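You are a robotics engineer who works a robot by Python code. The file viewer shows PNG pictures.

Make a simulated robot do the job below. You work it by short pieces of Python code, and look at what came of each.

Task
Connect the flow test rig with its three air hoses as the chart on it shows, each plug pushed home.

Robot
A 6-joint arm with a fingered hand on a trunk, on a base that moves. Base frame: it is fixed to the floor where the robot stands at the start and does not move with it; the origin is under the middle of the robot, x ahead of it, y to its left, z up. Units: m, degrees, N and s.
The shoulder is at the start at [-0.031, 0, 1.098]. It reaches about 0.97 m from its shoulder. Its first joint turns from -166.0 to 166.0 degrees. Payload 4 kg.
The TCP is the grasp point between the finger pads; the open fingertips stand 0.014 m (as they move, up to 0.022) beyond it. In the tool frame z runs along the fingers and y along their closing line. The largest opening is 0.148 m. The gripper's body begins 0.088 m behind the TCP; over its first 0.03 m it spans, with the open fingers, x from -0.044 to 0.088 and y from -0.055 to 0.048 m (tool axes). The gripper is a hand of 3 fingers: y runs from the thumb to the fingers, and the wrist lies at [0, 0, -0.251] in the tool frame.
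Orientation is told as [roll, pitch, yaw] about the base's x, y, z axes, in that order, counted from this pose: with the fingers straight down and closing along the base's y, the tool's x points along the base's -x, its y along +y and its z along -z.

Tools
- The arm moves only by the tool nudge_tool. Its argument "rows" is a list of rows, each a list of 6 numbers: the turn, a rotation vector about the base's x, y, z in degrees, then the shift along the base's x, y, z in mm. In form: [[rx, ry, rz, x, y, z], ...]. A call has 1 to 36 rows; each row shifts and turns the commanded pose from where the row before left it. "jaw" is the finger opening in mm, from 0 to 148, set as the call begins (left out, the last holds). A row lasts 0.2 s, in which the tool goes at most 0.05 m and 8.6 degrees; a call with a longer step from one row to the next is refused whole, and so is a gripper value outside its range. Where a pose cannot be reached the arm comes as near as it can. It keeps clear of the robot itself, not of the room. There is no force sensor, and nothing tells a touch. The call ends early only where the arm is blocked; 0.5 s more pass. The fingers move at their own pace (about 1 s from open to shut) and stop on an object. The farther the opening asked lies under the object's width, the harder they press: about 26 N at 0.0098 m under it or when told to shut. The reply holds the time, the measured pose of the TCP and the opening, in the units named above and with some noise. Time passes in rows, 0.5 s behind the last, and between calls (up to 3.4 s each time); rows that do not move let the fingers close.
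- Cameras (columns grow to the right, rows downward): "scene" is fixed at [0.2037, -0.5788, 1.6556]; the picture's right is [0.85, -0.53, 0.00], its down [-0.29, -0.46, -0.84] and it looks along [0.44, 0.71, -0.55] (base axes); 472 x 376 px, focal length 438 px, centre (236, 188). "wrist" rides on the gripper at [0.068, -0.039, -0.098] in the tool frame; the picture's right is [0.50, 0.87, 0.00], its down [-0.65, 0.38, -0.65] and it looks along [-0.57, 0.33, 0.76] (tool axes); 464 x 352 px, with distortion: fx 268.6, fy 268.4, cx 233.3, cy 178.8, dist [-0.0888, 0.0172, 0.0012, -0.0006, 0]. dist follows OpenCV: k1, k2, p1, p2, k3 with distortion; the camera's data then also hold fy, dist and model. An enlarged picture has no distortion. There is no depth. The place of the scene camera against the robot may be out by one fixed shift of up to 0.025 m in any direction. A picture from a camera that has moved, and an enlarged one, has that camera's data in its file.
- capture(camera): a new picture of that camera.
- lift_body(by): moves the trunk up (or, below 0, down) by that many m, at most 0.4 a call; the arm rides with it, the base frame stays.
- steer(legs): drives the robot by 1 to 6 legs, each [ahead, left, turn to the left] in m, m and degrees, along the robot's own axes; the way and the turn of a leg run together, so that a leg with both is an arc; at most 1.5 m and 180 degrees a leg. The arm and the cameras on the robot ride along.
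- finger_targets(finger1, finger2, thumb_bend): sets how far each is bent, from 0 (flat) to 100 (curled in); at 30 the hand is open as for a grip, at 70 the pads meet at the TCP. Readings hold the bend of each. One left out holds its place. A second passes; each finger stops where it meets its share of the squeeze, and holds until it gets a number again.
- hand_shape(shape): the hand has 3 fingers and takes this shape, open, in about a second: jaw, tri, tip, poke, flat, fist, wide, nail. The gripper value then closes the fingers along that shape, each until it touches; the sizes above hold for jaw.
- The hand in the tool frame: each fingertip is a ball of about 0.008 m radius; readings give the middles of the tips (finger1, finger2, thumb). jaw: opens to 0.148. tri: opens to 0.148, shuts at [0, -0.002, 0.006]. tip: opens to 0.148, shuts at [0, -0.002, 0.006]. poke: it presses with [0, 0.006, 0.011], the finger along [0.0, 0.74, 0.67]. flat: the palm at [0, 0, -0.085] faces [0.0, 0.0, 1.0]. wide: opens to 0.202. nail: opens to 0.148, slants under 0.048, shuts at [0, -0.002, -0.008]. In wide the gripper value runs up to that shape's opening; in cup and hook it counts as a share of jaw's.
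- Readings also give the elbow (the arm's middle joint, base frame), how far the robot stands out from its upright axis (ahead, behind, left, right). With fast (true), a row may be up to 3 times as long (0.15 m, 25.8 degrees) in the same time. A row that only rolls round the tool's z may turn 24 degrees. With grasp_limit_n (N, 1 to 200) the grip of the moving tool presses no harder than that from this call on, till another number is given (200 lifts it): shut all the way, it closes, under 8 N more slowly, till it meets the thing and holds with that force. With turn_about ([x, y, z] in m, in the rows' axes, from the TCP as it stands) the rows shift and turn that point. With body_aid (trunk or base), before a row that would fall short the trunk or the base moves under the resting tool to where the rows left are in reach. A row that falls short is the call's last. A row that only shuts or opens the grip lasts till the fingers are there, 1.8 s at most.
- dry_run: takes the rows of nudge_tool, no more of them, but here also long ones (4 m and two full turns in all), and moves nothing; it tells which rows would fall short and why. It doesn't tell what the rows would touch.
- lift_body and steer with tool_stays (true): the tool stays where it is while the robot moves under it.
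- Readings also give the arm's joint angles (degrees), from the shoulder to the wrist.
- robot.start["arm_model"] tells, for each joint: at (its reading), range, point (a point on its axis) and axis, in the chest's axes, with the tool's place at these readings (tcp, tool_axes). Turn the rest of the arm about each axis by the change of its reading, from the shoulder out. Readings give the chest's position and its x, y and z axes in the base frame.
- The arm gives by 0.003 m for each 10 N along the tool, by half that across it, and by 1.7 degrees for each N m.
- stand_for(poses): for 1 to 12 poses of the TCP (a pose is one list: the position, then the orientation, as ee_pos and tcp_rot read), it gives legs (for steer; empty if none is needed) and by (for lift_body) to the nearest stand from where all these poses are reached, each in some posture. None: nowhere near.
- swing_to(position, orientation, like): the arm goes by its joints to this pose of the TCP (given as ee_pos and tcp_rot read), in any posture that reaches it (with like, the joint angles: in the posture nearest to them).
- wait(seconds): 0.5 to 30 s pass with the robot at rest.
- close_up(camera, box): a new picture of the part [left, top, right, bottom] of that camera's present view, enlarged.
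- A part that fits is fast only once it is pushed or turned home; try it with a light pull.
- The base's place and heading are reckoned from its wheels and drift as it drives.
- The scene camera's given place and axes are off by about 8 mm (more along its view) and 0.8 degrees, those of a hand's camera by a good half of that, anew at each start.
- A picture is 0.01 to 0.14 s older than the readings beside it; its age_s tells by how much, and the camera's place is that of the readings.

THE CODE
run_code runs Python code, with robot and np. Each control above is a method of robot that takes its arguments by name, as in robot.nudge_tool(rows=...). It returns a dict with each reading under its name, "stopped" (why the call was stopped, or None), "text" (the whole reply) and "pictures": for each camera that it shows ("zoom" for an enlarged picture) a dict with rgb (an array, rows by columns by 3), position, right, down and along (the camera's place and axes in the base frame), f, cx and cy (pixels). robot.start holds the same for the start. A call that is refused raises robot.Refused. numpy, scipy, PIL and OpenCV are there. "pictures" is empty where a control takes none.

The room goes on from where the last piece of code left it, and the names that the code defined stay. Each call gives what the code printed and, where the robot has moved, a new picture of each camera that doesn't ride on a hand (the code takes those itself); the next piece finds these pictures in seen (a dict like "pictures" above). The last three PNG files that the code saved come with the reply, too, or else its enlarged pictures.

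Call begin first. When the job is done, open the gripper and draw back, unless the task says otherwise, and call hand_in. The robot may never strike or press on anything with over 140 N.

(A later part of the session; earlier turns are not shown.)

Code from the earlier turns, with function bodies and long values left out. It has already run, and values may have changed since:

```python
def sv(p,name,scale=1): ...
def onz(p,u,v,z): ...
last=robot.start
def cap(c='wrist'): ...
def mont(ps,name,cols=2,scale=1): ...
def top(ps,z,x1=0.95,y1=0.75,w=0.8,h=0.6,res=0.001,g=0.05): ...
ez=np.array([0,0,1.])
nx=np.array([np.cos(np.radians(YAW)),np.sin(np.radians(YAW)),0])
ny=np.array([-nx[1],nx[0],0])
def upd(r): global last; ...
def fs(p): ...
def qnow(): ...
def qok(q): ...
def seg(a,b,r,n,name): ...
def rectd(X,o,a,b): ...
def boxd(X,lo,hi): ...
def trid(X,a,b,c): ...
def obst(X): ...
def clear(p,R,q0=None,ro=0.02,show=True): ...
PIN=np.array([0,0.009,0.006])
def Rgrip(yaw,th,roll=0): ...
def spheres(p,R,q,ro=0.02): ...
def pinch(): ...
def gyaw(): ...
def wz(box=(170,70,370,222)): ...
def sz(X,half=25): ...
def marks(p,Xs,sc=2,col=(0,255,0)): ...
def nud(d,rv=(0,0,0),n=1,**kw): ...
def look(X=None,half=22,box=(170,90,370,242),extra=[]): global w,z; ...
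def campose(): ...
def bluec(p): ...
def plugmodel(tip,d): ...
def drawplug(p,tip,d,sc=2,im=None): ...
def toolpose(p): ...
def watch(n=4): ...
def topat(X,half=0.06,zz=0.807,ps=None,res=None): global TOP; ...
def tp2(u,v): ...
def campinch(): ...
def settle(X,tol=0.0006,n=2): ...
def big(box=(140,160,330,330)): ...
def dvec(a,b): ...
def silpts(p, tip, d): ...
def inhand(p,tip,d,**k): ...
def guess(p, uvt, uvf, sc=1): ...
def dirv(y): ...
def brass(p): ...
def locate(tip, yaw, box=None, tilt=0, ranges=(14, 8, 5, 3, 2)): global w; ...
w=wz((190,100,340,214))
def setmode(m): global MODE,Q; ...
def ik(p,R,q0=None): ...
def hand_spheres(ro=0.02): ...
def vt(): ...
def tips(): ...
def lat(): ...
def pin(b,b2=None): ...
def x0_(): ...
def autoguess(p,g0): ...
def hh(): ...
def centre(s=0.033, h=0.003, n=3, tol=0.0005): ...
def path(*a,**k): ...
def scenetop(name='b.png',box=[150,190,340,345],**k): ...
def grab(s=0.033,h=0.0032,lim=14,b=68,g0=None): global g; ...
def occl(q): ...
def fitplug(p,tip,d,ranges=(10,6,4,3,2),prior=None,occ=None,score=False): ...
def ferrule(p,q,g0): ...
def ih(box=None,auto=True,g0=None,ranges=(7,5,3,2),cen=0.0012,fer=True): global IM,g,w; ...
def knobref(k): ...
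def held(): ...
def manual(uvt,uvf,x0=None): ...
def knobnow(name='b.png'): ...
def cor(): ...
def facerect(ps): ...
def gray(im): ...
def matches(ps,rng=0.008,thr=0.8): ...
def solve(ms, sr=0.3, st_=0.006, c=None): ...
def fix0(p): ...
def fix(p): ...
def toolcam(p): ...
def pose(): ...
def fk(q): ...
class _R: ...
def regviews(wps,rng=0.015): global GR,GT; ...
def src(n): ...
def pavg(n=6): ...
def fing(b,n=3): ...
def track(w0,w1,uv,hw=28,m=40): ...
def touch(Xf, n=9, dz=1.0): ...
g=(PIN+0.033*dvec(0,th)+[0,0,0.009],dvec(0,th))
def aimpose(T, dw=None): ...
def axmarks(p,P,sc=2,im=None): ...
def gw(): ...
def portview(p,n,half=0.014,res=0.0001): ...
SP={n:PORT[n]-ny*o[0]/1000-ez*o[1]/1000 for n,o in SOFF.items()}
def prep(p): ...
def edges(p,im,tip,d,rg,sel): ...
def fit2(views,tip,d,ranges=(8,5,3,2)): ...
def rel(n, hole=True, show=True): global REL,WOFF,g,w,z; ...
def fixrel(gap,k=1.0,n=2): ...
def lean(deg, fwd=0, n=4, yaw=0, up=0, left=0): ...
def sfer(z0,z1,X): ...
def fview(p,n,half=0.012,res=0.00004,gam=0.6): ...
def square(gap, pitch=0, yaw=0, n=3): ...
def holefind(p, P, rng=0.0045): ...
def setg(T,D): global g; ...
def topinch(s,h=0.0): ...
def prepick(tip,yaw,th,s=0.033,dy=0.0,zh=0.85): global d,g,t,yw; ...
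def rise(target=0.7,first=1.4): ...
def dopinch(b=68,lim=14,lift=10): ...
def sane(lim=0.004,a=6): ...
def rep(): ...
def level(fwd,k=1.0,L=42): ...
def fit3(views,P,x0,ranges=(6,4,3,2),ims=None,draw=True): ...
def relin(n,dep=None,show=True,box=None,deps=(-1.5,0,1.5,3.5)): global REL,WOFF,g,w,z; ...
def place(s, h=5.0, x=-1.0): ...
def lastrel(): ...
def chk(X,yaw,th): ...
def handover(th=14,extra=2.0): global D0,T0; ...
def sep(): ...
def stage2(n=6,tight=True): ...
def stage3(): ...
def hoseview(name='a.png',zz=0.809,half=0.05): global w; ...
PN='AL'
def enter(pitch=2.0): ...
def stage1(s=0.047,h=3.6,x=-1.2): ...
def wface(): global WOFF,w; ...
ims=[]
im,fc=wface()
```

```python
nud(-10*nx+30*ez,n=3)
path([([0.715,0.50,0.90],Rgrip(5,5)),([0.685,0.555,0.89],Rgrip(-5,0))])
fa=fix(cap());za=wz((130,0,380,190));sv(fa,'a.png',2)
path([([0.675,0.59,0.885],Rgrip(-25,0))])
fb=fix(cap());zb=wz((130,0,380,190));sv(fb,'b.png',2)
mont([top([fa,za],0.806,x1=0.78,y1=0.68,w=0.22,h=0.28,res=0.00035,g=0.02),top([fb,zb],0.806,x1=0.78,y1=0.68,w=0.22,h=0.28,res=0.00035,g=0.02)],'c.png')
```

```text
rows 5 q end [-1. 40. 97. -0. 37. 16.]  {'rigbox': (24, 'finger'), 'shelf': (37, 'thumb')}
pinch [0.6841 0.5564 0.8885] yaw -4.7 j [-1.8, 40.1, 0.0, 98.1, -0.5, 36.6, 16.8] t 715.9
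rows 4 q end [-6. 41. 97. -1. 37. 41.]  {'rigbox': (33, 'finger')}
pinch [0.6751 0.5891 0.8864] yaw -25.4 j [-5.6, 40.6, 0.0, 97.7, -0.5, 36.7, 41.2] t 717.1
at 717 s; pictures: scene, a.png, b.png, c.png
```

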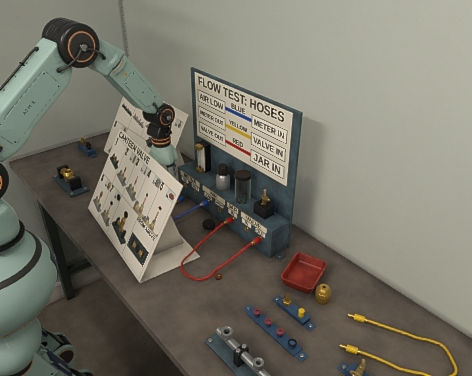

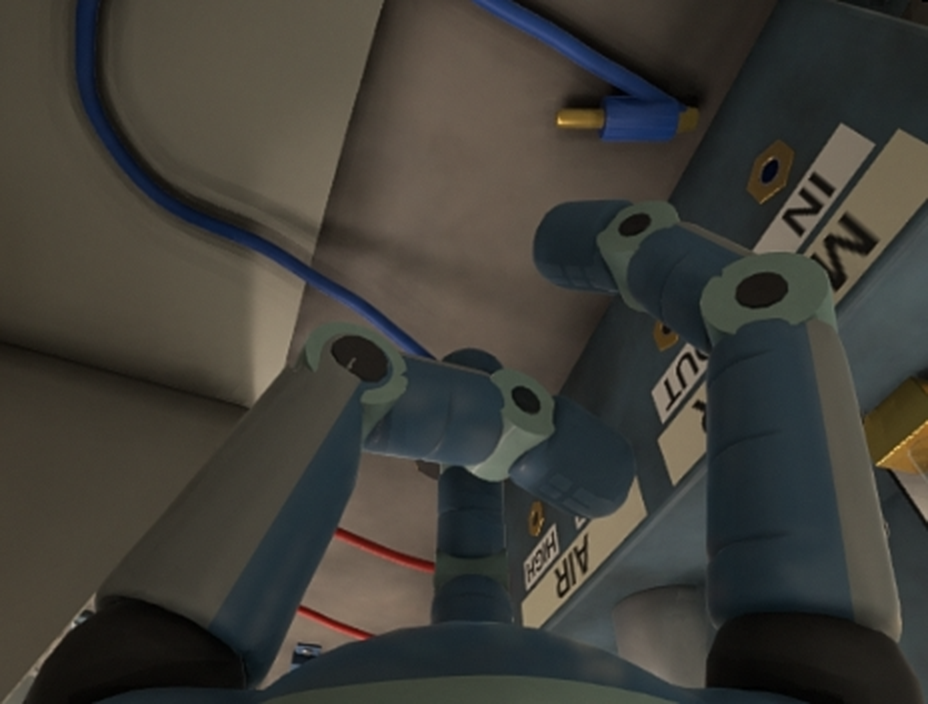

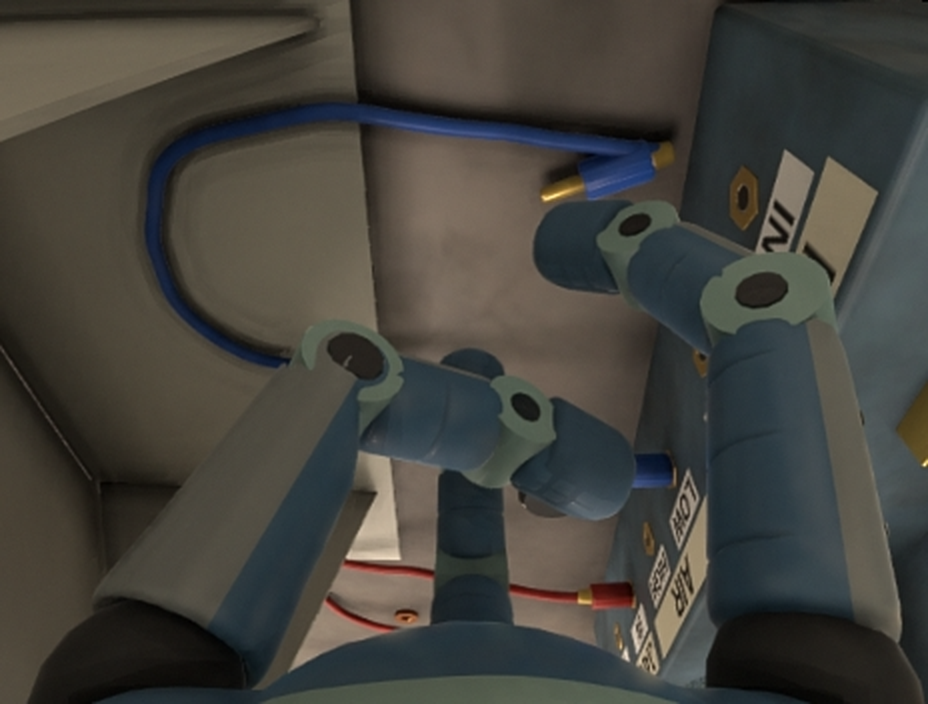

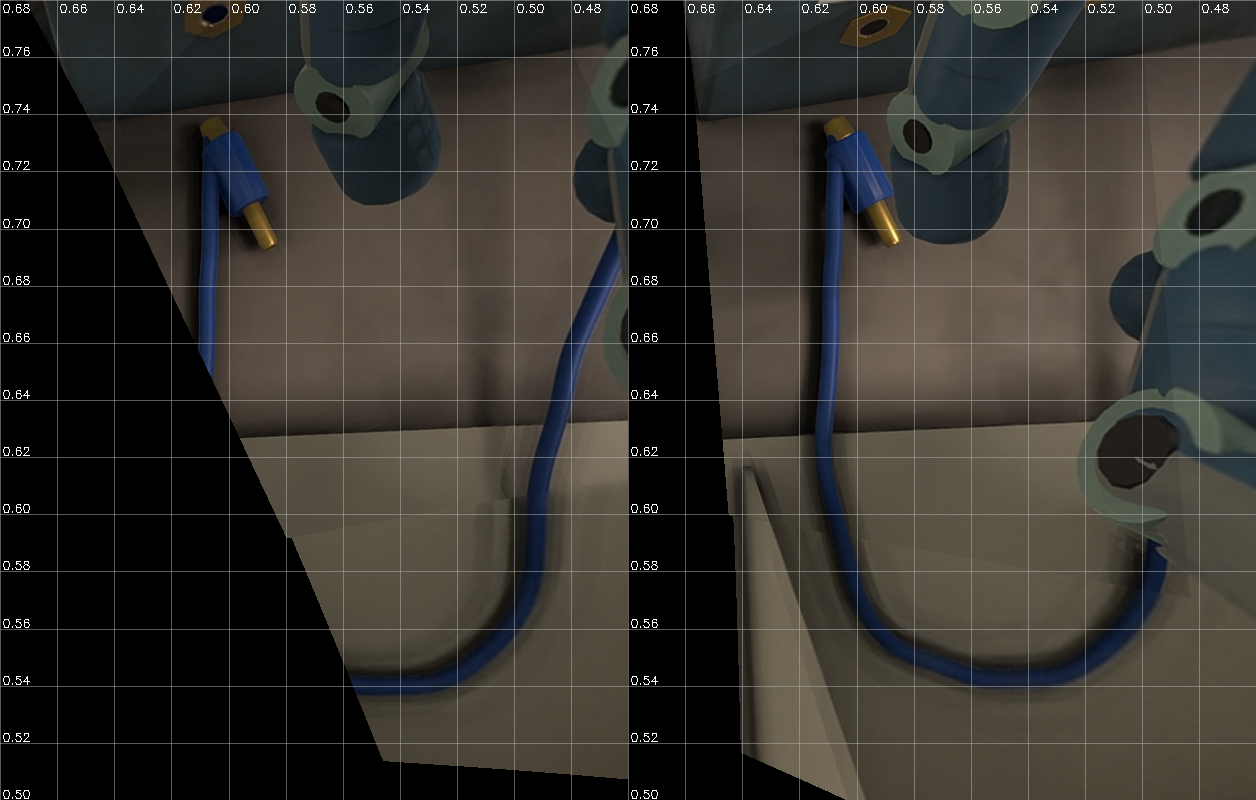

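```python
for X in ([0.683,0.608,0.8105],[0.66,0.607,0.8125],[0.635,0.604,0.8135],[0.637,0.58,0.8135],[0.64,0.555,0.8125]):
    for yw_,th in ((-3,0),(-3,-8),(-8,-14),(-15,-14)): chk(X,yw_,th)
```

```text
(array([0.683, 0.608, 0.81 ]), -3, 0) q [-7. 51. 93. -1. 31. 21.] ok {'card': (30, 'fore'), 'rib': (35, 'thumb'), 'card2': (17, 'finger'), 'rigbox': (28, 'finger'), 'shelf': (46, 'palm'), 'table': (3, 'tip')}
(array([0.683, 0.608, 0.81 ]), -3, -8) q [-6. 54. 84.  3. 44. 16.] ok {'card': (52, 'fore'), 'rib': (41, 'thumb'), 'card2': (18, 'finger'), 'rigbox': (20, 'palm'), 'shelf': (28, 'neck'), 'table': (3, 'tip')}
(array([0.683, 0.608, 0.81 ]), -8, -14) q [-4. 57. 78.  6. 53. 18.] ok {'rib': (46, 'thumb'), 'card2': (24, 'finger'), 'rigbox': (9, 'palm'), 'shelf': (6, 'neck'), 'panel': (46, 'wrist'), 'table': (3, 'tip')}
(array([0.683, 0.608, 0.81 ]), -15, -14) q [-4. 57. 78.  8. 52. 23.] ok {'rib': (46, 'thumb'), 'card2': (29, 'finger'), 'rigbox': (9, 'palm'), 'shelf': (8, 'neck'), 'panel': (48, 'wrist'), 'table': (3, 'tip')}
(array([0.66 , 0.607, 0.812]), -3, 0) q [-8. 48. 98. -1. 28. 21.] ok {'card': (16, 'wrist'), 'rib': (18, 'thumb'), 'card2': (24, 'finger'), 'rigbox': (51, 'finger'), 'table': (5, 'tip')}
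(array([0.66 , 0.607, 0.812]), -3, -8) q [-6. 52. 90.  3. 41. 17.] ok {'card': (38, 'fore'), 'rib': (24, 'thumb'), 'card2': (21, 'finger'), 'rigbox': (41, 'palm'), 'shelf': (51, 'neck'), 'table': (5, 'tip')}
(array([0.66 , 0.607, 0.812]), -8, -14) q [-5. 55. 84.  7. 50. 18.] ok {'card': (53, 'fore'), 'rib': (28, 'thumb'), 'card2': (21, 'finger'), 'rigbox': (29, 'palm'), 'shelf': (28, 'neck'), 'table': (5, 'tip')}
(array([0.66 , 0.607, 0.812]), -15, -14) q [-4. 54. 85.  9. 49. 23.] ok {'card': (52, 'fore'), 'rib': (27, 'thumb'), 'card2': (25, 'finger'), 'rigbox': (30, 'palm'), 'shelf': (30, 'neck'), 'table': (5, 'tip')}
(array([0.635, 0.604, 0.814]), -3, 0) q [ -8.  46. 104.  -1.  25.  22.] ok {'card': (-9, 'wrist'), 'rib': (3, 'palm'), 'card2': (41, 'finger'), 'table': (6, 'tip')}
(array([0.635, 0.604, 0.814]), -3, -8) q [-7. 49. 96.  4. 37. 17.] ok {'card': (25, 'fore'), 'rib': (13, 'thumb'), 'card2': (36, 'finger'), 'table': (6, 'tip')}
(array([0.635, 0.604, 0.814]), -8, -14) q [-5. 52. 90.  7. 46. 18.] ok {'card': (36, 'fore'), 'rib': (13, 'thumb'), 'card2': (33, 'finger'), 'rigbox': (52, 'palm'), 'shelf': (51, 'wrist'), 'table': (6, 'tip')}
(array([0.635, 0.604, 0.814]), -15, -14) q [-5. 52. 91.  9. 45. 22.] ok {'card': (36, 'fore'), 'rib': (11, 'thumb'), 'card2': (34, 'finger'), 'rigbox': (53, 'palm'), 'shelf': (54, 'wrist'), 'table': (6, 'tip')}
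(array([0.637, 0.58 , 0.814]), -3, 0) q [ -5.  46. 105.  -1.  24.  19.] ok {'card': (-7, 'wrist'), 'rib': (-2, 'cam'), 'card2': (57, 'finger'), 'table': (6, 'tip')}
(array([0.637, 0.58 , 0.814]), -3, -8) q [-4. 49. 97.  3. 37. 14.] ok {'card': (25, 'fore'), 'rib': (7, 'cam'), 'card2': (54, 'finger'), 'table': (6, 'tip')}
(array([0.637, 0.58 , 0.814]), -8, -14) q [-3. 51. 91.  7. 46. 16.] ok {'card': (38, 'fore'), 'rib': (22, 'cam'), 'card2': (53, 'finger'), 'rigbox': (54, 'palm'), 'shelf': (54, 'wrist'), 'table': (6, 'tip')}
(array([0.637, 0.58 , 0.814]), -15, -14) q [-2. 51. 92.  9. 45. 20.] ok {'card': (37, 'fore'), 'rib': (30, 'cam'), 'card2': (55, 'finger'), 'rigbox': (55, 'palm'), 'shelf': (55, 'wrist'), 'table': (6, 'tip')}
(array([0.64 , 0.555, 0.812]), -3, 0) q [ -2.  46. 106.  -0.  24.  16.] ok {'card': (-4, 'wrist'), 'rib': (-21, 'cam'), 'table': (5, 'tip')}
(array([0.64 , 0.555, 0.812]), -3, -8) q [-1. 49. 98.  3. 36. 12.] ok {'card': (26, 'fore'), 'rib': (-4, 'cam'), 'table': (5, 'tip')}
(array([0.64 , 0.555, 0.812]), -8, -14) q [-0. 51. 92.  6. 45. 13.] ok {'card': (39, 'fore'), 'rib': (16, 'cam'), 'rigbox': (54, 'palm'), 'shelf': (53, 'wrist'), 'table': (5, 'tip')}
(array([0.64 , 0.555, 0.812]), -15, -14) q [ 0. 51. 92.  8. 45. 18.] ok {'card': (38, 'fore'), 'rib': (25, 'cam'), 'rigbox': (55, 'palm'), 'shelf': (55, 'wrist'), 'table': (5, 'tip')}
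at 717 s; pictures: none, as the robot has not moved
```

```python
fing(65.3)
path([([0.682,0.608,0.85],Rgrip(-3,-3)),([0.682,0.608,0.818],Rgrip(-3,-3))],step=0.015)
settle([0.682,0.608,0.8105]);hoseview('a.png',0.806)
```

```text
pin 65.3 65.3 [65.0, 65.0, 100.0] L r17.3 l-0.5 z5.9 | R r17.7 l0.3 z6.5 | sep 29.9 718.0
rows 7 q end [-6. 51. 90.  1. 37. 19.]  {'rib': (38, 'thumb'), 'card2': (18, 'finger'), 'rigbox': (26, 'finger'), 'table': (10, 'tip')}
pinch [0.681  0.6077 0.8169] yaw -3.2 j [-6.4, 51.0, 0.0, 90.3, 1.5, 36.8, 18.3] t 719.8
at [0.6822 0.6077 0.8109] [0.6817 0.6072 0.8097]
at 720 s; pictures: scene, a.png
```

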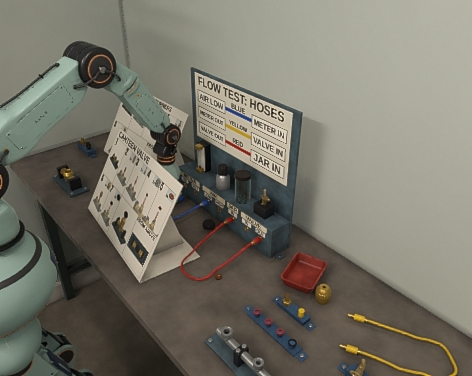

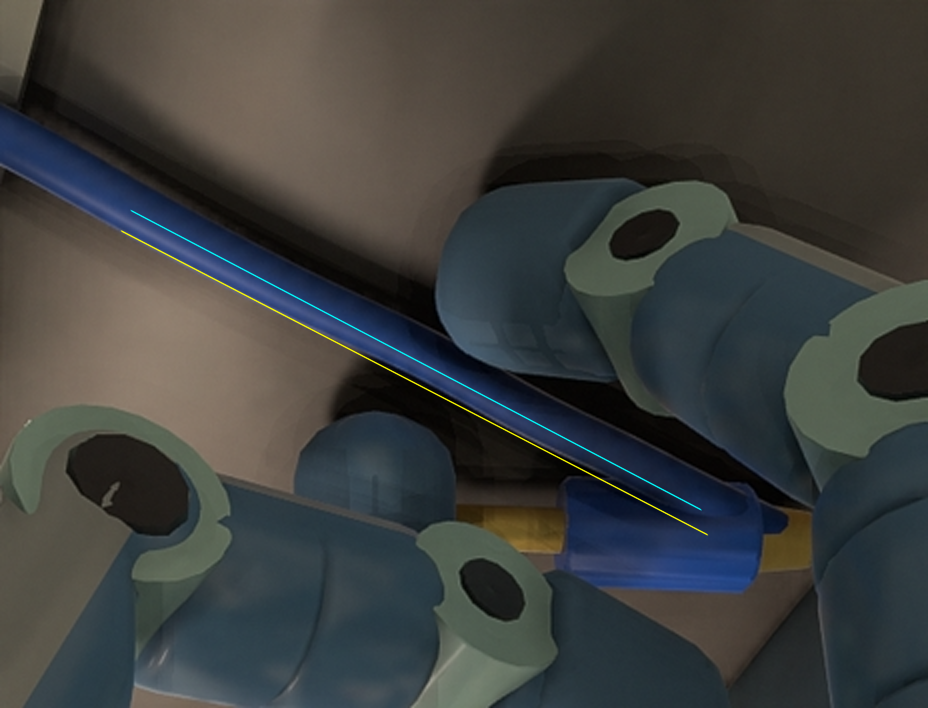

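```python
nud([0,0.7,-0.5]);pin(67.5);pin(69.3)
path([([0.660,0.610,0.8125],Rgrip(-1,-8)),([0.634,0.607,0.8145],Rgrip(-3,-14))],step=0.004,astep=2);print(lat())
sv(fix(cap()),'a.png',2);sv(cor(),'b.png',2)
```

```text
pin 67.5 67.5 [67.0, 67.0, 100.0] L r14.7 l-0.4 z6.1 | R r14.3 l0.3 z6.3 | sep 24.7 722.2
pin 69.3 69.3 [68.0, 68.0, 100.0] L r11.5 l1.1 z6.4 | R r11.8 l-0.4 z5.1 | sep 21.0 723.4
rows 13 q end [-6. 52. 90.  6. 46. 15.]  {'card': (37, 'fore'), 'rib': (12, 'thumb'), 'card2': (17, 'finger'), 'rigbox': (35, 'palm'), 'table': (4, 'tip')}
pinch [0.6358 0.6076 0.8145] yaw -2.9 j [-6.1, 52.1, 0.0, 89.6, 5.6, 46.9, 14.7] t 726.5
L r11.5 l1.1 z6.4 | R r11.8 l-0.4 z5.1 | sep 21.0
at 726 s; pictures: scene, a.png, b.png
```

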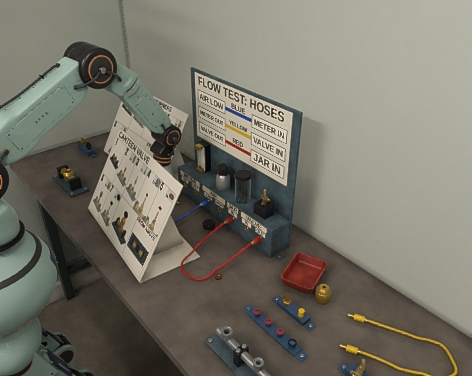

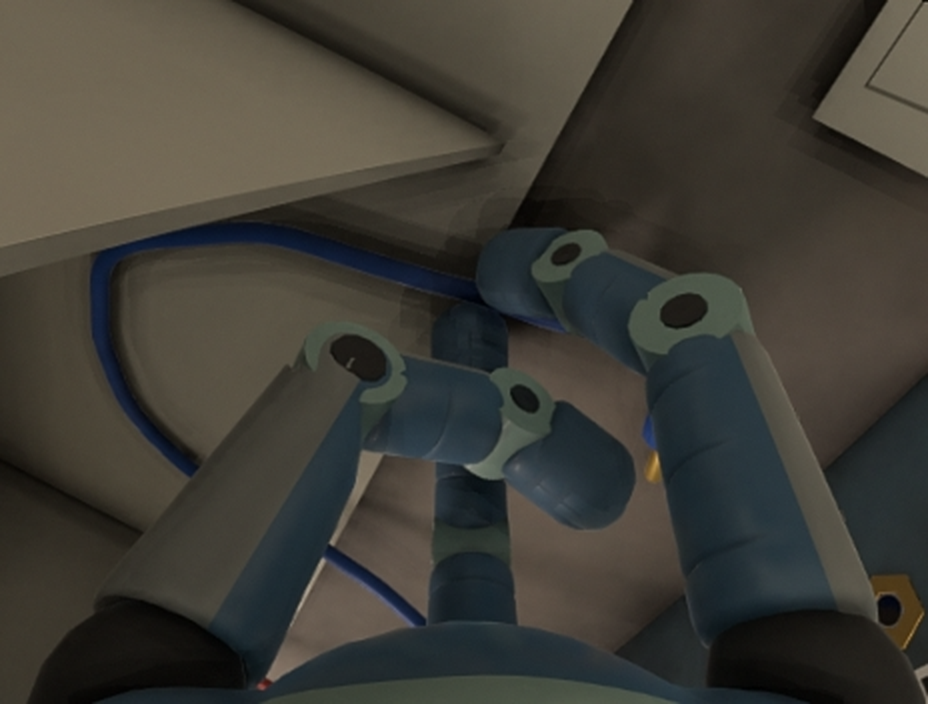

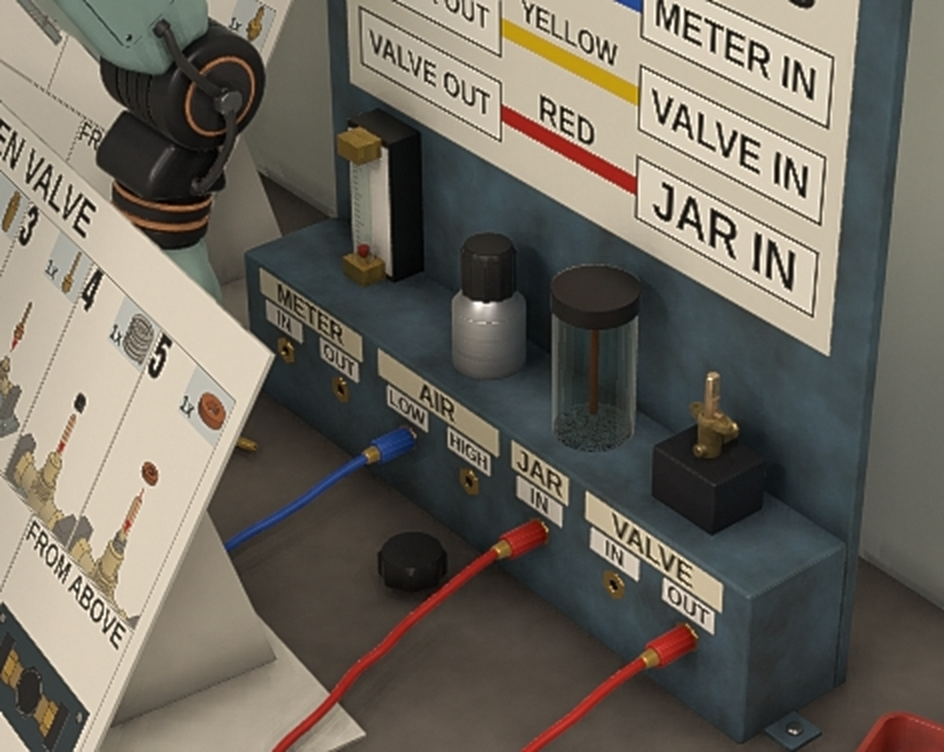

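```python
f=fix(cap());print(onz(f,326,241,0.807))
path([([0.636,0.578,0.8140],Rgrip(-4,-14))],step=0.004,astep=2);print(lat())
sv(fix(cap()),'a.png',2)
zz=sz([0.70,0.56,0.807],22);sv({'rgb':top([zz],0.807,x1=0.78,y1=0.62,w=0.14,h=0.14,res=0.0002,g=0.02)},'c.png')
```

```text
[0.7056 0.5786 0.807 ]
rows 8 q end [-3. 51. 91.  5. 46. 13.]  {'card': (37, 'fore'), 'rib': (15, 'cam'), 'card2': (39, 'finger'), 'table': (6, 'tip')}
pinch [0.6334 0.5788 0.8147] yaw -3.8 j [-3.1, 51.3, 0.0, 91.8, 5.5, 45.6, 12.6] t 728.6
L r11.5 l1.1 z6.4 | R r11.8 l-0.4 z5.1 | sep 21.0
at 729 s; pictures: scene, a.png, c.png
```

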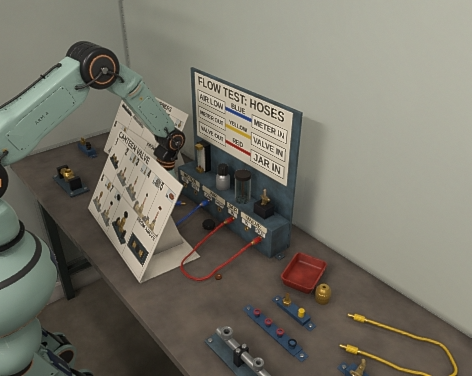

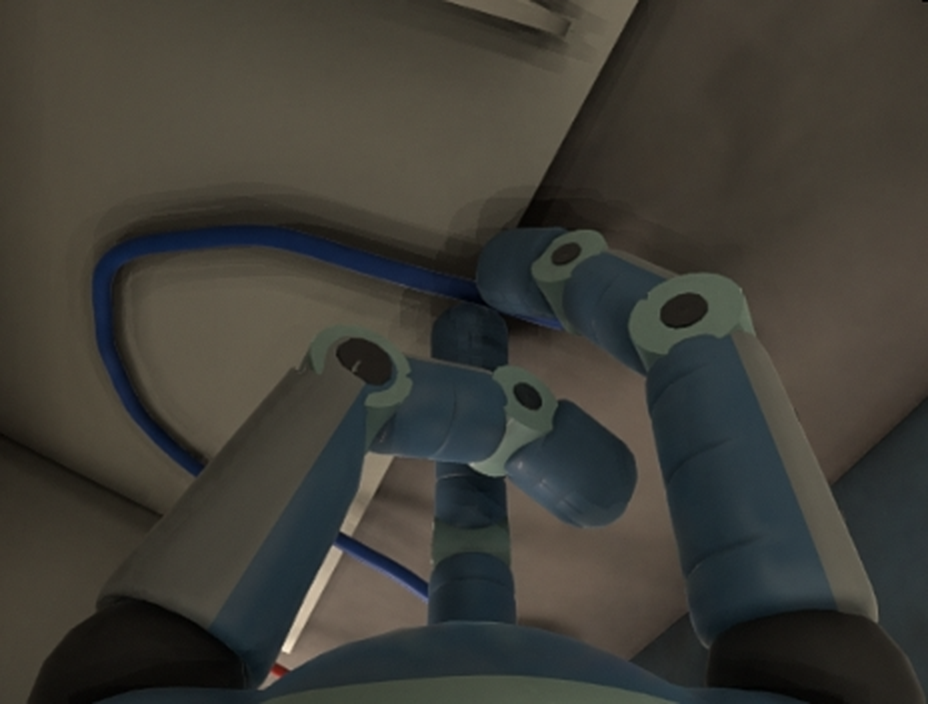

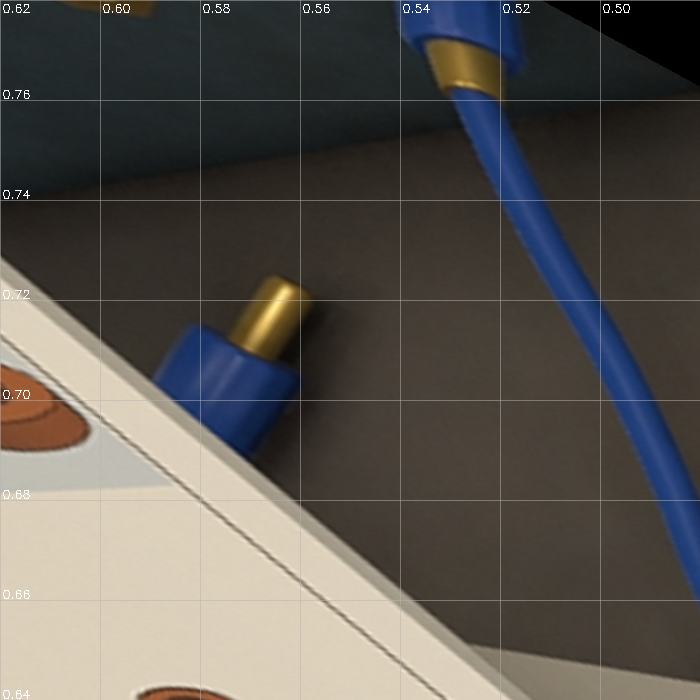

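```python
path([([0.641,0.558,0.8125],Rgrip(-7,-14))],step=0.004,astep=2);print(lat())
zz=sz([0.70,0.56,0.807],22);sv({'rgb':top([zz],0.807,x1=0.78,y1=0.62,w=0.14,h=0.14,res=0.0002,g=0.02)},'b.png')
fing(62)
path([([0.648,0.558,0.835],Rgrip(-7,-13)),([0.695,0.555,0.875],Rgrip(0,2))],step=0.015)
fa=fix(cap());za=wz((130,0,380,190));sv(fa,'a.png',2)
zz=sz([0.70,0.56,0.807],22)
mont([top([fa,za],0.806,x1=0.78,y1=0.64,w=0.16,h=0.16,res=0.0003,g=0.02),top([zz],0.806,x1=0.78,y1=0.64,w=0.16,h=0.16,res=0.0003,g=0.02)],'c.png')
```

```text
rows 6 q end [-1. 52. 91.  6. 46. 13.]  {'card': (38, 'fore'), 'rib': (13, 'cam'), 'table': (5, 'tip')}
pinch [0.6428 0.5568 0.8108] yaw -7.0 j [-0.6, 51.8, 0.0, 91.2, 5.6, 45.3, 13.3] t 730.3
L r11.5 l1.1 z6.4 | R r11.8 l-0.4 z5.1 | sep 21.0
pin 62 62 [62.0, 62.0, 100.0] L r22.2 l0.3 z6.0 | R r22.3 l0.0 z5.8 | sep 38.7 731.6
rows 7 q end [-1. 42. 97. -1. 34. 12.]  {'rib': (22, 'cam'), 'rigbox': (31, 'finger'), 'table': (15, 'tip')}
pinch [0.6947 0.5547 0.8745] yaw 0.0 j [-1.3, 42.1, 0.0, 97.0, -0.2, 34.1, 11.5] t 733.5
at 733 s; pictures: scene, b.png, a.png, c.png
```

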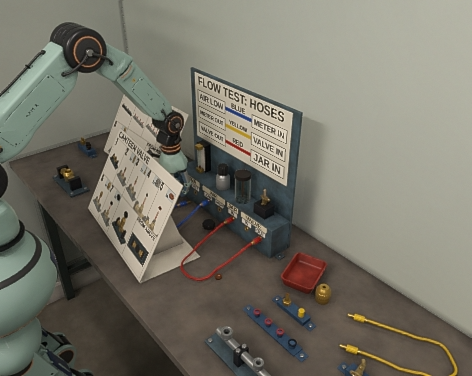

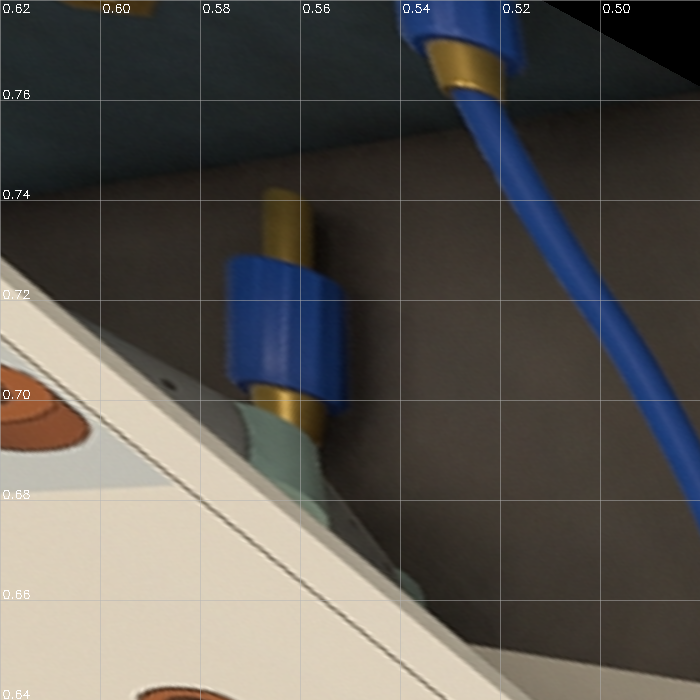

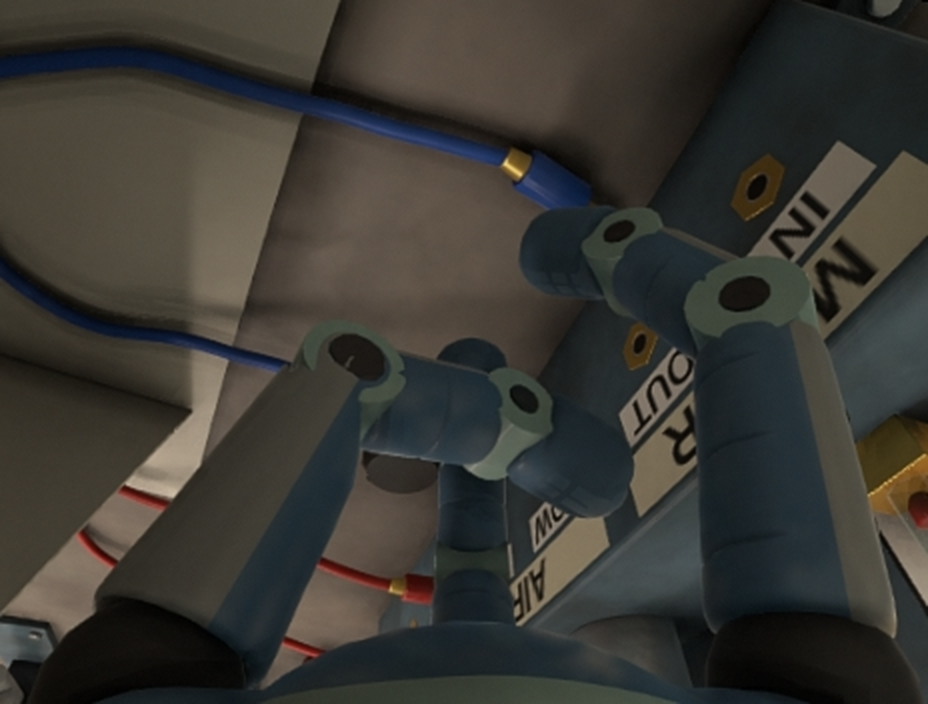

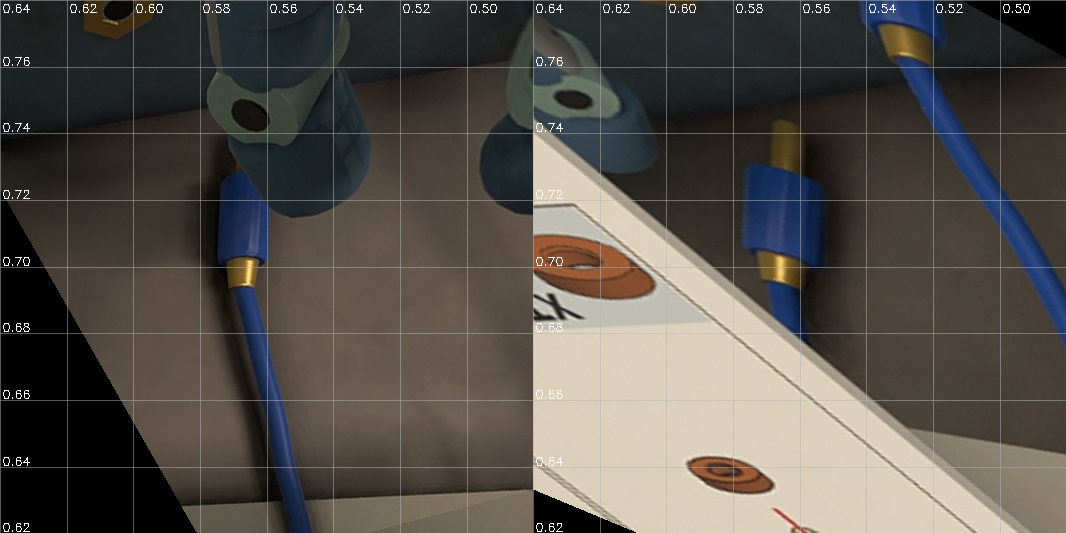

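```python
for th in (6,8,10,12): chk([0.708,0.566,0.81],-1,th)
for th in (8,12,16): chk(SP['MI']-0.028*nx,8.7,th)
for th in (8,12,14): chk(SP['MI']-0.047*nx,8.7,th)
```

```text
(array([0.708, 0.566, 0.81 ]), -1, 6) q [-3. 50. 96. -4. 24. 17.] ok {'card': (27, 'fore'), 'rib': (30, 'cam'), 'rigbox': (16, 'finger'), 'shelf': (34, 'finger'), 'table': (3, 'tip')}
(array([0.708, 0.566, 0.81 ]), -1, 8) q [-3. 49. 98. -6. 20. 19.] ok {'card': (21, 'fore'), 'rib': (26, 'cam'), 'rigbox': (17, 'finger'), 'shelf': (36, 'finger'), 'table': (3, 'tip')}
(array([0.708, 0.566, 0.81 ]), -1, 10) q [ -3.  49. 100.  -9.  17.  22.] ok {'card': (15, 'fore'), 'rib': (22, 'cam'), 'rigbox': (19, 'finger'), 'shelf': (37, 'finger'), 'table': (3, 'tip')}
(array([0.708, 0.566, 0.81 ]), -1, 12) q [ -3.  48. 101. -13.  14.  27.] ok {'card': (5, 'wrist'), 'rib': (18, 'cam'), 'card2': (60, 'finger'), 'rigbox': (21, 'finger'), 'shelf': (39, 'finger'), 'table': (3, 'tip')}
(array([0.721, 0.605, 0.846]), 8.7, 8) q [-6. 47. 94. -3. 26. 10.] ok {'card': (48, 'wrist'), 'rib': (45, 'cam'), 'card2': (22, 'finger'), 'rigbox': (4, 'thumb'), 'shelf': (22, 'thumb'), 'table': (39, 'tip')}
(array([0.721, 0.605, 0.846]), 8.7, 12) q [-6. 45. 98. -6. 20. 13.] ok {'card': (30, 'wrist'), 'rib': (38, 'cam'), 'card2': (23, 'finger'), 'rigbox': (7, 'thumb'), 'shelf': (25, 'thumb'), 'table': (39, 'tip')}
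(array([0.721, 0.605, 0.846]), 8.7, 16) q [ -6.  45. 102. -11.  13.  18.] ok {'card': (10, 'wrist'), 'rib': (31, 'cam'), 'card2': (23, 'finger'), 'rigbox': (10, 'thumb'), 'shelf': (28, 'thumb'), 'table': (39, 'tip')}
(array([0.702, 0.602, 0.846]), 8.7, 8) q [-6. 45. 99. -4. 24. 10.] ok {'card': (31, 'wrist'), 'rib': (29, 'cam'), 'card2': (27, 'finger'), 'rigbox': (23, 'thumb'), 'shelf': (41, 'thumb'), 'table': (39, 'tip')}
(array([0.702, 0.602, 0.846]), 8.7, 12) q [ -6.  44. 102.  -7.  17.  14.] ok {'card': (13, 'wrist'), 'rib': (22, 'cam'), 'card2': (29, 'finger'), 'rigbox': (26, 'thumb'), 'shelf': (44, 'thumb'), 'table': (39, 'tip')}
(array([0.702, 0.602, 0.846]), 8.7, 14) q [ -6.  43. 104. -10.  14.  17.] ok {'card': (4, 'wrist'), 'rib': (20, 'cam'), 'card2': (30, 'finger'), 'rigbox': (28, 'thumb'), 'shelf': (46, 'thumb'), 'table': (39, 'tip')}
at 733 s; pictures: none, as the robot has not moved
```

```python
path([([0.712,0.566,0.865],Rgrip(-1,9))])
lost=prepick([0.742,0.565,0.807],-2,9,s=0.034,dy=1)
sv({'rgb':IM},'a.png');sv(cor(),'b.png',2)
```

```text
rows 2 q end [-3. 43. 99. -6. 24. 19.]  {'rib': (40, 'cam'), 'rigbox': (15, 'finger'), 'shelf': (33, 'finger')}
pinch [0.7121 0.5662 0.8652] yaw -1.0 j [-3.0, 42.7, 0.0, 99.1, -5.5, 24.9, 18.8] t 734.4
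tip [0.7427 0.5679 0.8066] yaw -1.3 tilt 3.0 e 41.30
pin 63 63 [63.0, 63.0, 99.0] L r21.3 l1.5 z5.6 | R r21.3 l-0.4 z6.0 | sep 37.9 735.3
rows 4 q end [-3. 47. 99. -6. 21. 19.]  {'card': (25, 'wrist'), 'rib': (29, 'cam'), 'rigbox': (16, 'finger'), 'shelf': (35, 'finger'), 'table': (23, 'tip')}
pinch [0.7087 0.5678 0.8306] yaw -0.5 j [-3.2, 46.4, 0.0, 99.5, -6.6, 20.1, 19.7] t 736.5
tip [0.7435 0.5674 0.8062] yaw -2.0 tilt 0.4 e 34.89
rows 2 q end [-3. 48. 99. -7. 20. 21.]  {'card': (23, 'wrist'), 'rib': (27, 'cam'), 'rigbox': (17, 'finger'), 'shelf': (35, 'finger'), 'table': (10, 'tip')}
pinch [0.7099 0.5689 0.818 ] yaw -1.0 j [-3.4, 48.2, 0.0, 98.7, -7.2, 19.2, 20.9] t 737.3
tip [-0.1 38.4 21.9] yaw -1.8 th 10.3 from tip 31.7 axis-pin [ 0.8 -1.8 10.3] score 36
   err [-2.6  1.2 -2.6]
tip [ 6.5 36.9  8.3] yaw 1.0 th 4.5 from tip 28.1 axis-pin [ 5.9 -0.1  0. ] score 14
   err [-6.1  6.1  7.2]
  step 0 moved 0.07 side 0.24 sc 0.99 [0.7018 0.5756 0.8196]
tip [-7.6 47.1 27. ] yaw -1.0 th 8.7 from tip 40.9 axis-pin [-6.9 -2.4 14.9] score 42
h 15.2 s 40.2 L r21.3 l1.5 z5.6 | R r21.3 l-0.4 z6.0 | sep 37.9
at 739 s; pictures: scene, a.png, b.png
```

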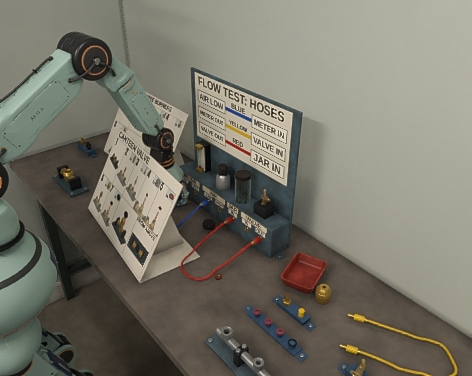

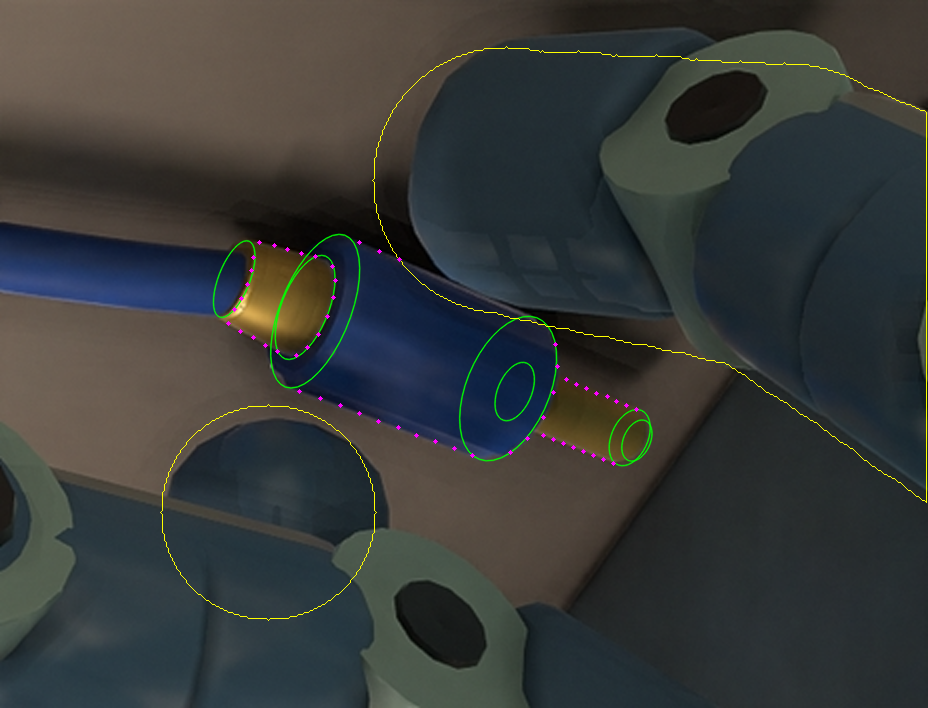

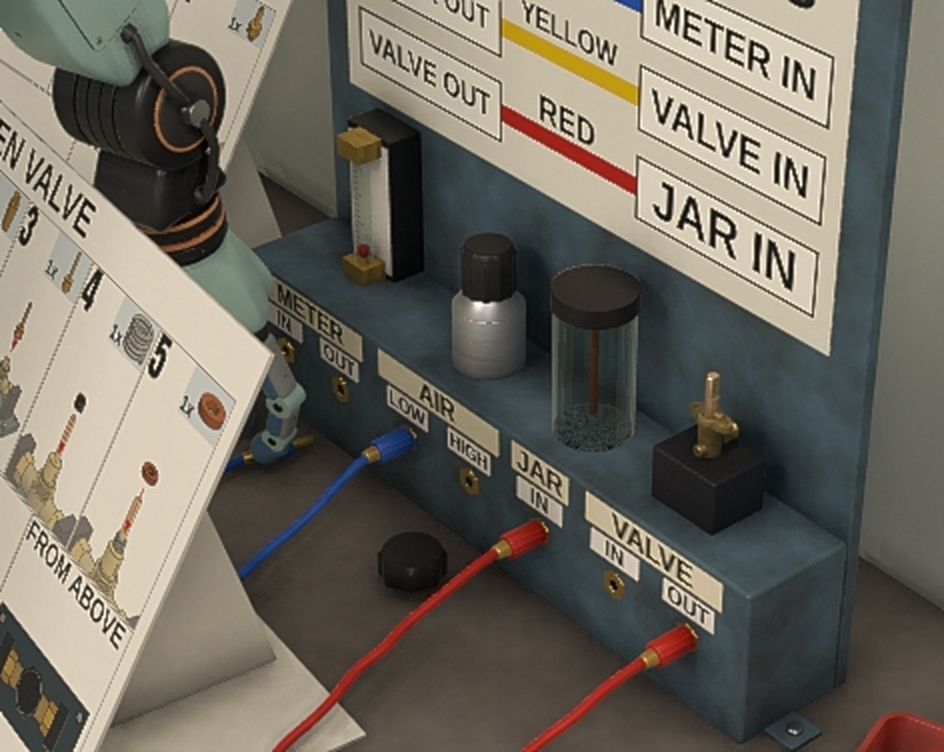

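```python
nud([0,0,3]);print(pinch(),lat())
g=(g[0]+np.array([0,0,0.003]),g[1])
ih(auto=False,cen=None,ranges=(7,5,3,2));sv({'rgb':IM},'a.png')
p,R=toolpose(w);print(p+R@g[0],R@g[1])
sv(fix(cap()),'b.png',2)
```

```text
[0.7012 0.5768 0.8232] L r21.3 l1.5 z5.6 | R r21.3 l-0.4 z6.0 | sep 37.9
tip [-8.4 47.1 30.2] yaw -1.7 th 9.7 from tip 41.8 axis-pin [-7.1 -3.1 17.1] score 41
[0.7417 0.5678 0.8059] [ 0.9989 -0.0459 -0.0069]
at 739 s; pictures: scene, a.png, b.png
```

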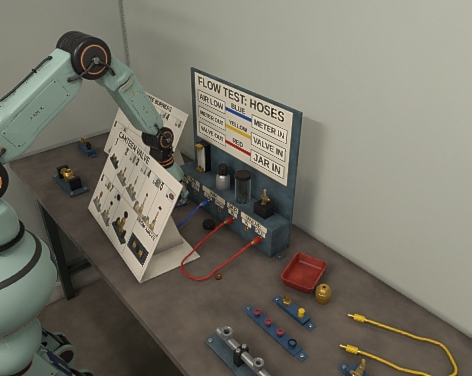

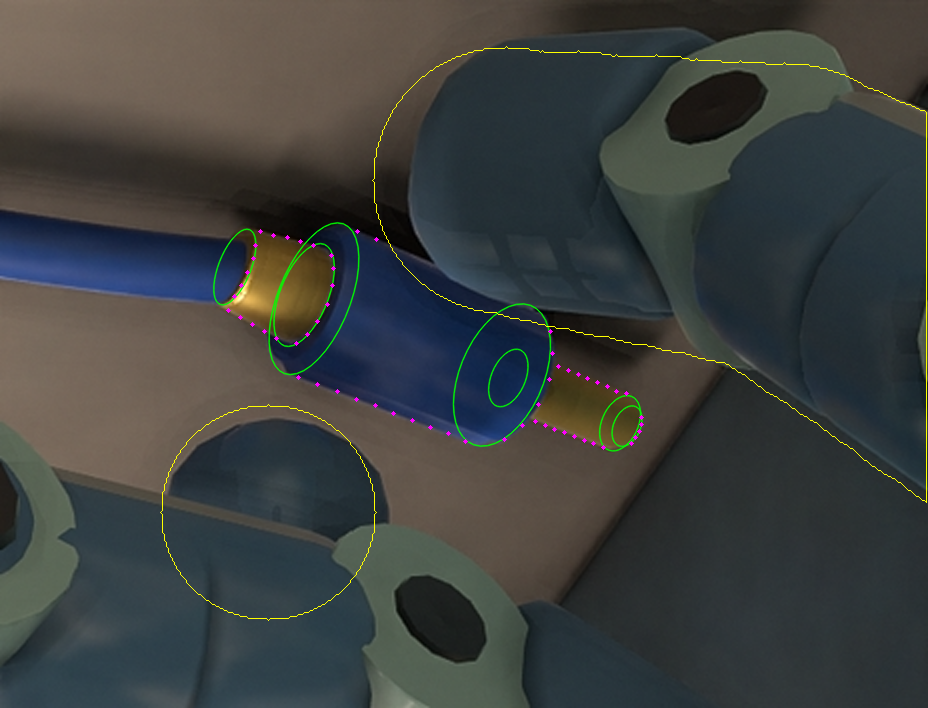

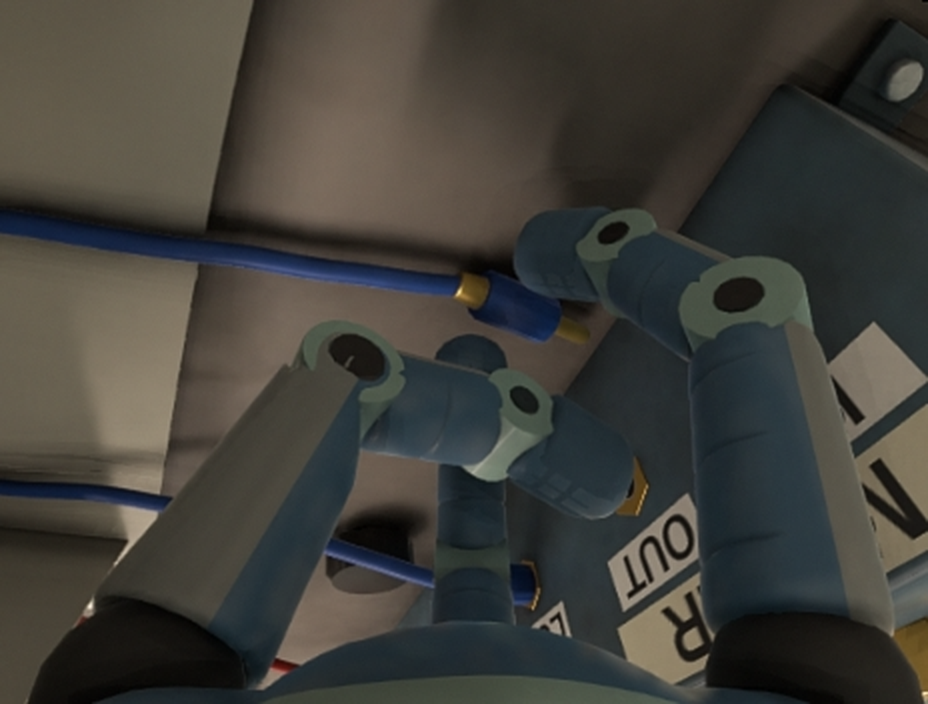

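```python
p,R=toolpose(w);tw,dw=p+R@g[0],R@g[1]
e=tw-0.034*dw-(p+R@PIN);e[2]=0;print(e)
nud(e*1000,n=2)
nud([0,0,-5],n=2)
p,R=toolpose(fix(cap()));g=(R.T@(tw-p),R.T@dw)
ih(auto=False,cen=None,ranges=(7,5,3,2));sv({'rgb':IM},'a.png');print(pinch(),campinch())
```

```text
[ 0.0073 -0.0075  0.    ]
tip [-0.5 39.5 23.1] yaw -1.9 th 10.4 from tip 33.1 axis-pin [ 0.5 -2.  11.1] score 36
[0.709  0.5692 0.8174] [0.7098 0.5698 0.8183]
at 741 s; pictures: scene, a.png
```

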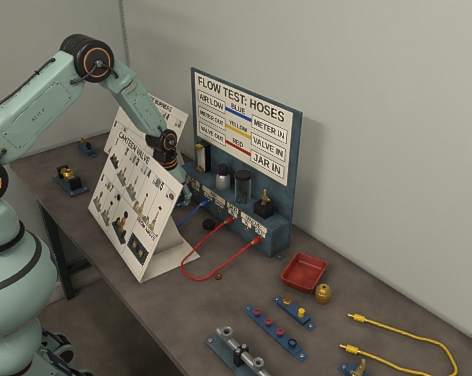

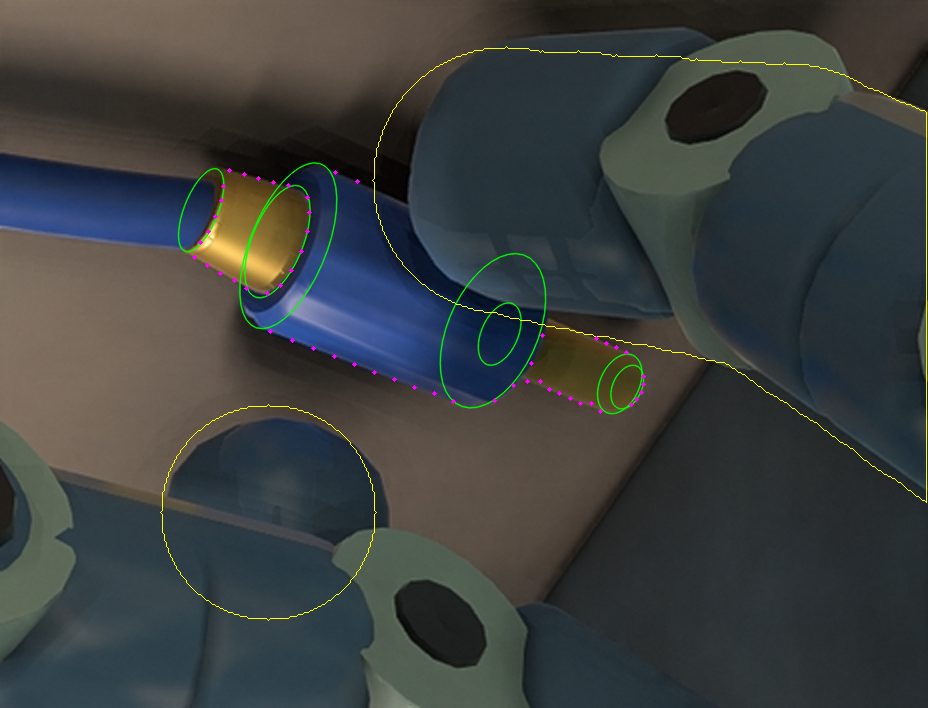

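```python
nud([-1,0,-4],n=2)
g=(g[0]-np.array([0,0,0.004]),g[1])
ih(auto=False,cen=None,ranges=(7,5,3,2));print(pinch(),campinch())
p,R=toolpose(w);lost=touch(p+R@(g[0]-0.044*g[1]));ih(cen=None);print(hh(),lat(),lost)
sv({'rgb':IM},'a.png')
```

```text
tip [-0.  41.  19.1] yaw -1.9 th 10.5 from tip 33.8 axis-pin [ 1.1 -1.3  7. ] score 38
[0.7074 0.5703 0.8147] [0.7076 0.5685 0.8131]
  step 0 moved 0.86 side 0.04 sc 0.99 [0.7081 0.569  0.8133]
  step 1 moved 0.95 side 0.00 sc 0.99 [0.7082 0.5686 0.8121]
  step 2 moved 0.95 side 0.03 sc 0.99 [0.7082 0.5694 0.8113]
  step 3 moved 0.92 side 0.15 sc 0.99 [0.7086 0.5692 0.8108]
  step 4 moved 0.64 side 0.08 sc 0.99 [0.7086 0.5705 0.8094]
  step 5 moved 1.52 side -0.30 sc 0.98 [0.7083 0.57   0.8088]
  step 6 moved -0.18 side -0.31 sc 1.00 [0.7082 0.5698 0.8088]
tip [-0.4 42.3 14.5] yaw -1.9 th 10.5 from tip 34.3 axis-pin [ 0.7 -0.4  2.2] score 34
h 2.7 s 33.0 L r20.5 l-0.7 z5.4 | R r20.9 l-0.5 z6.1 | sep 35.8 1.35399597208424
at 745 s; pictures: scene, a.png
```

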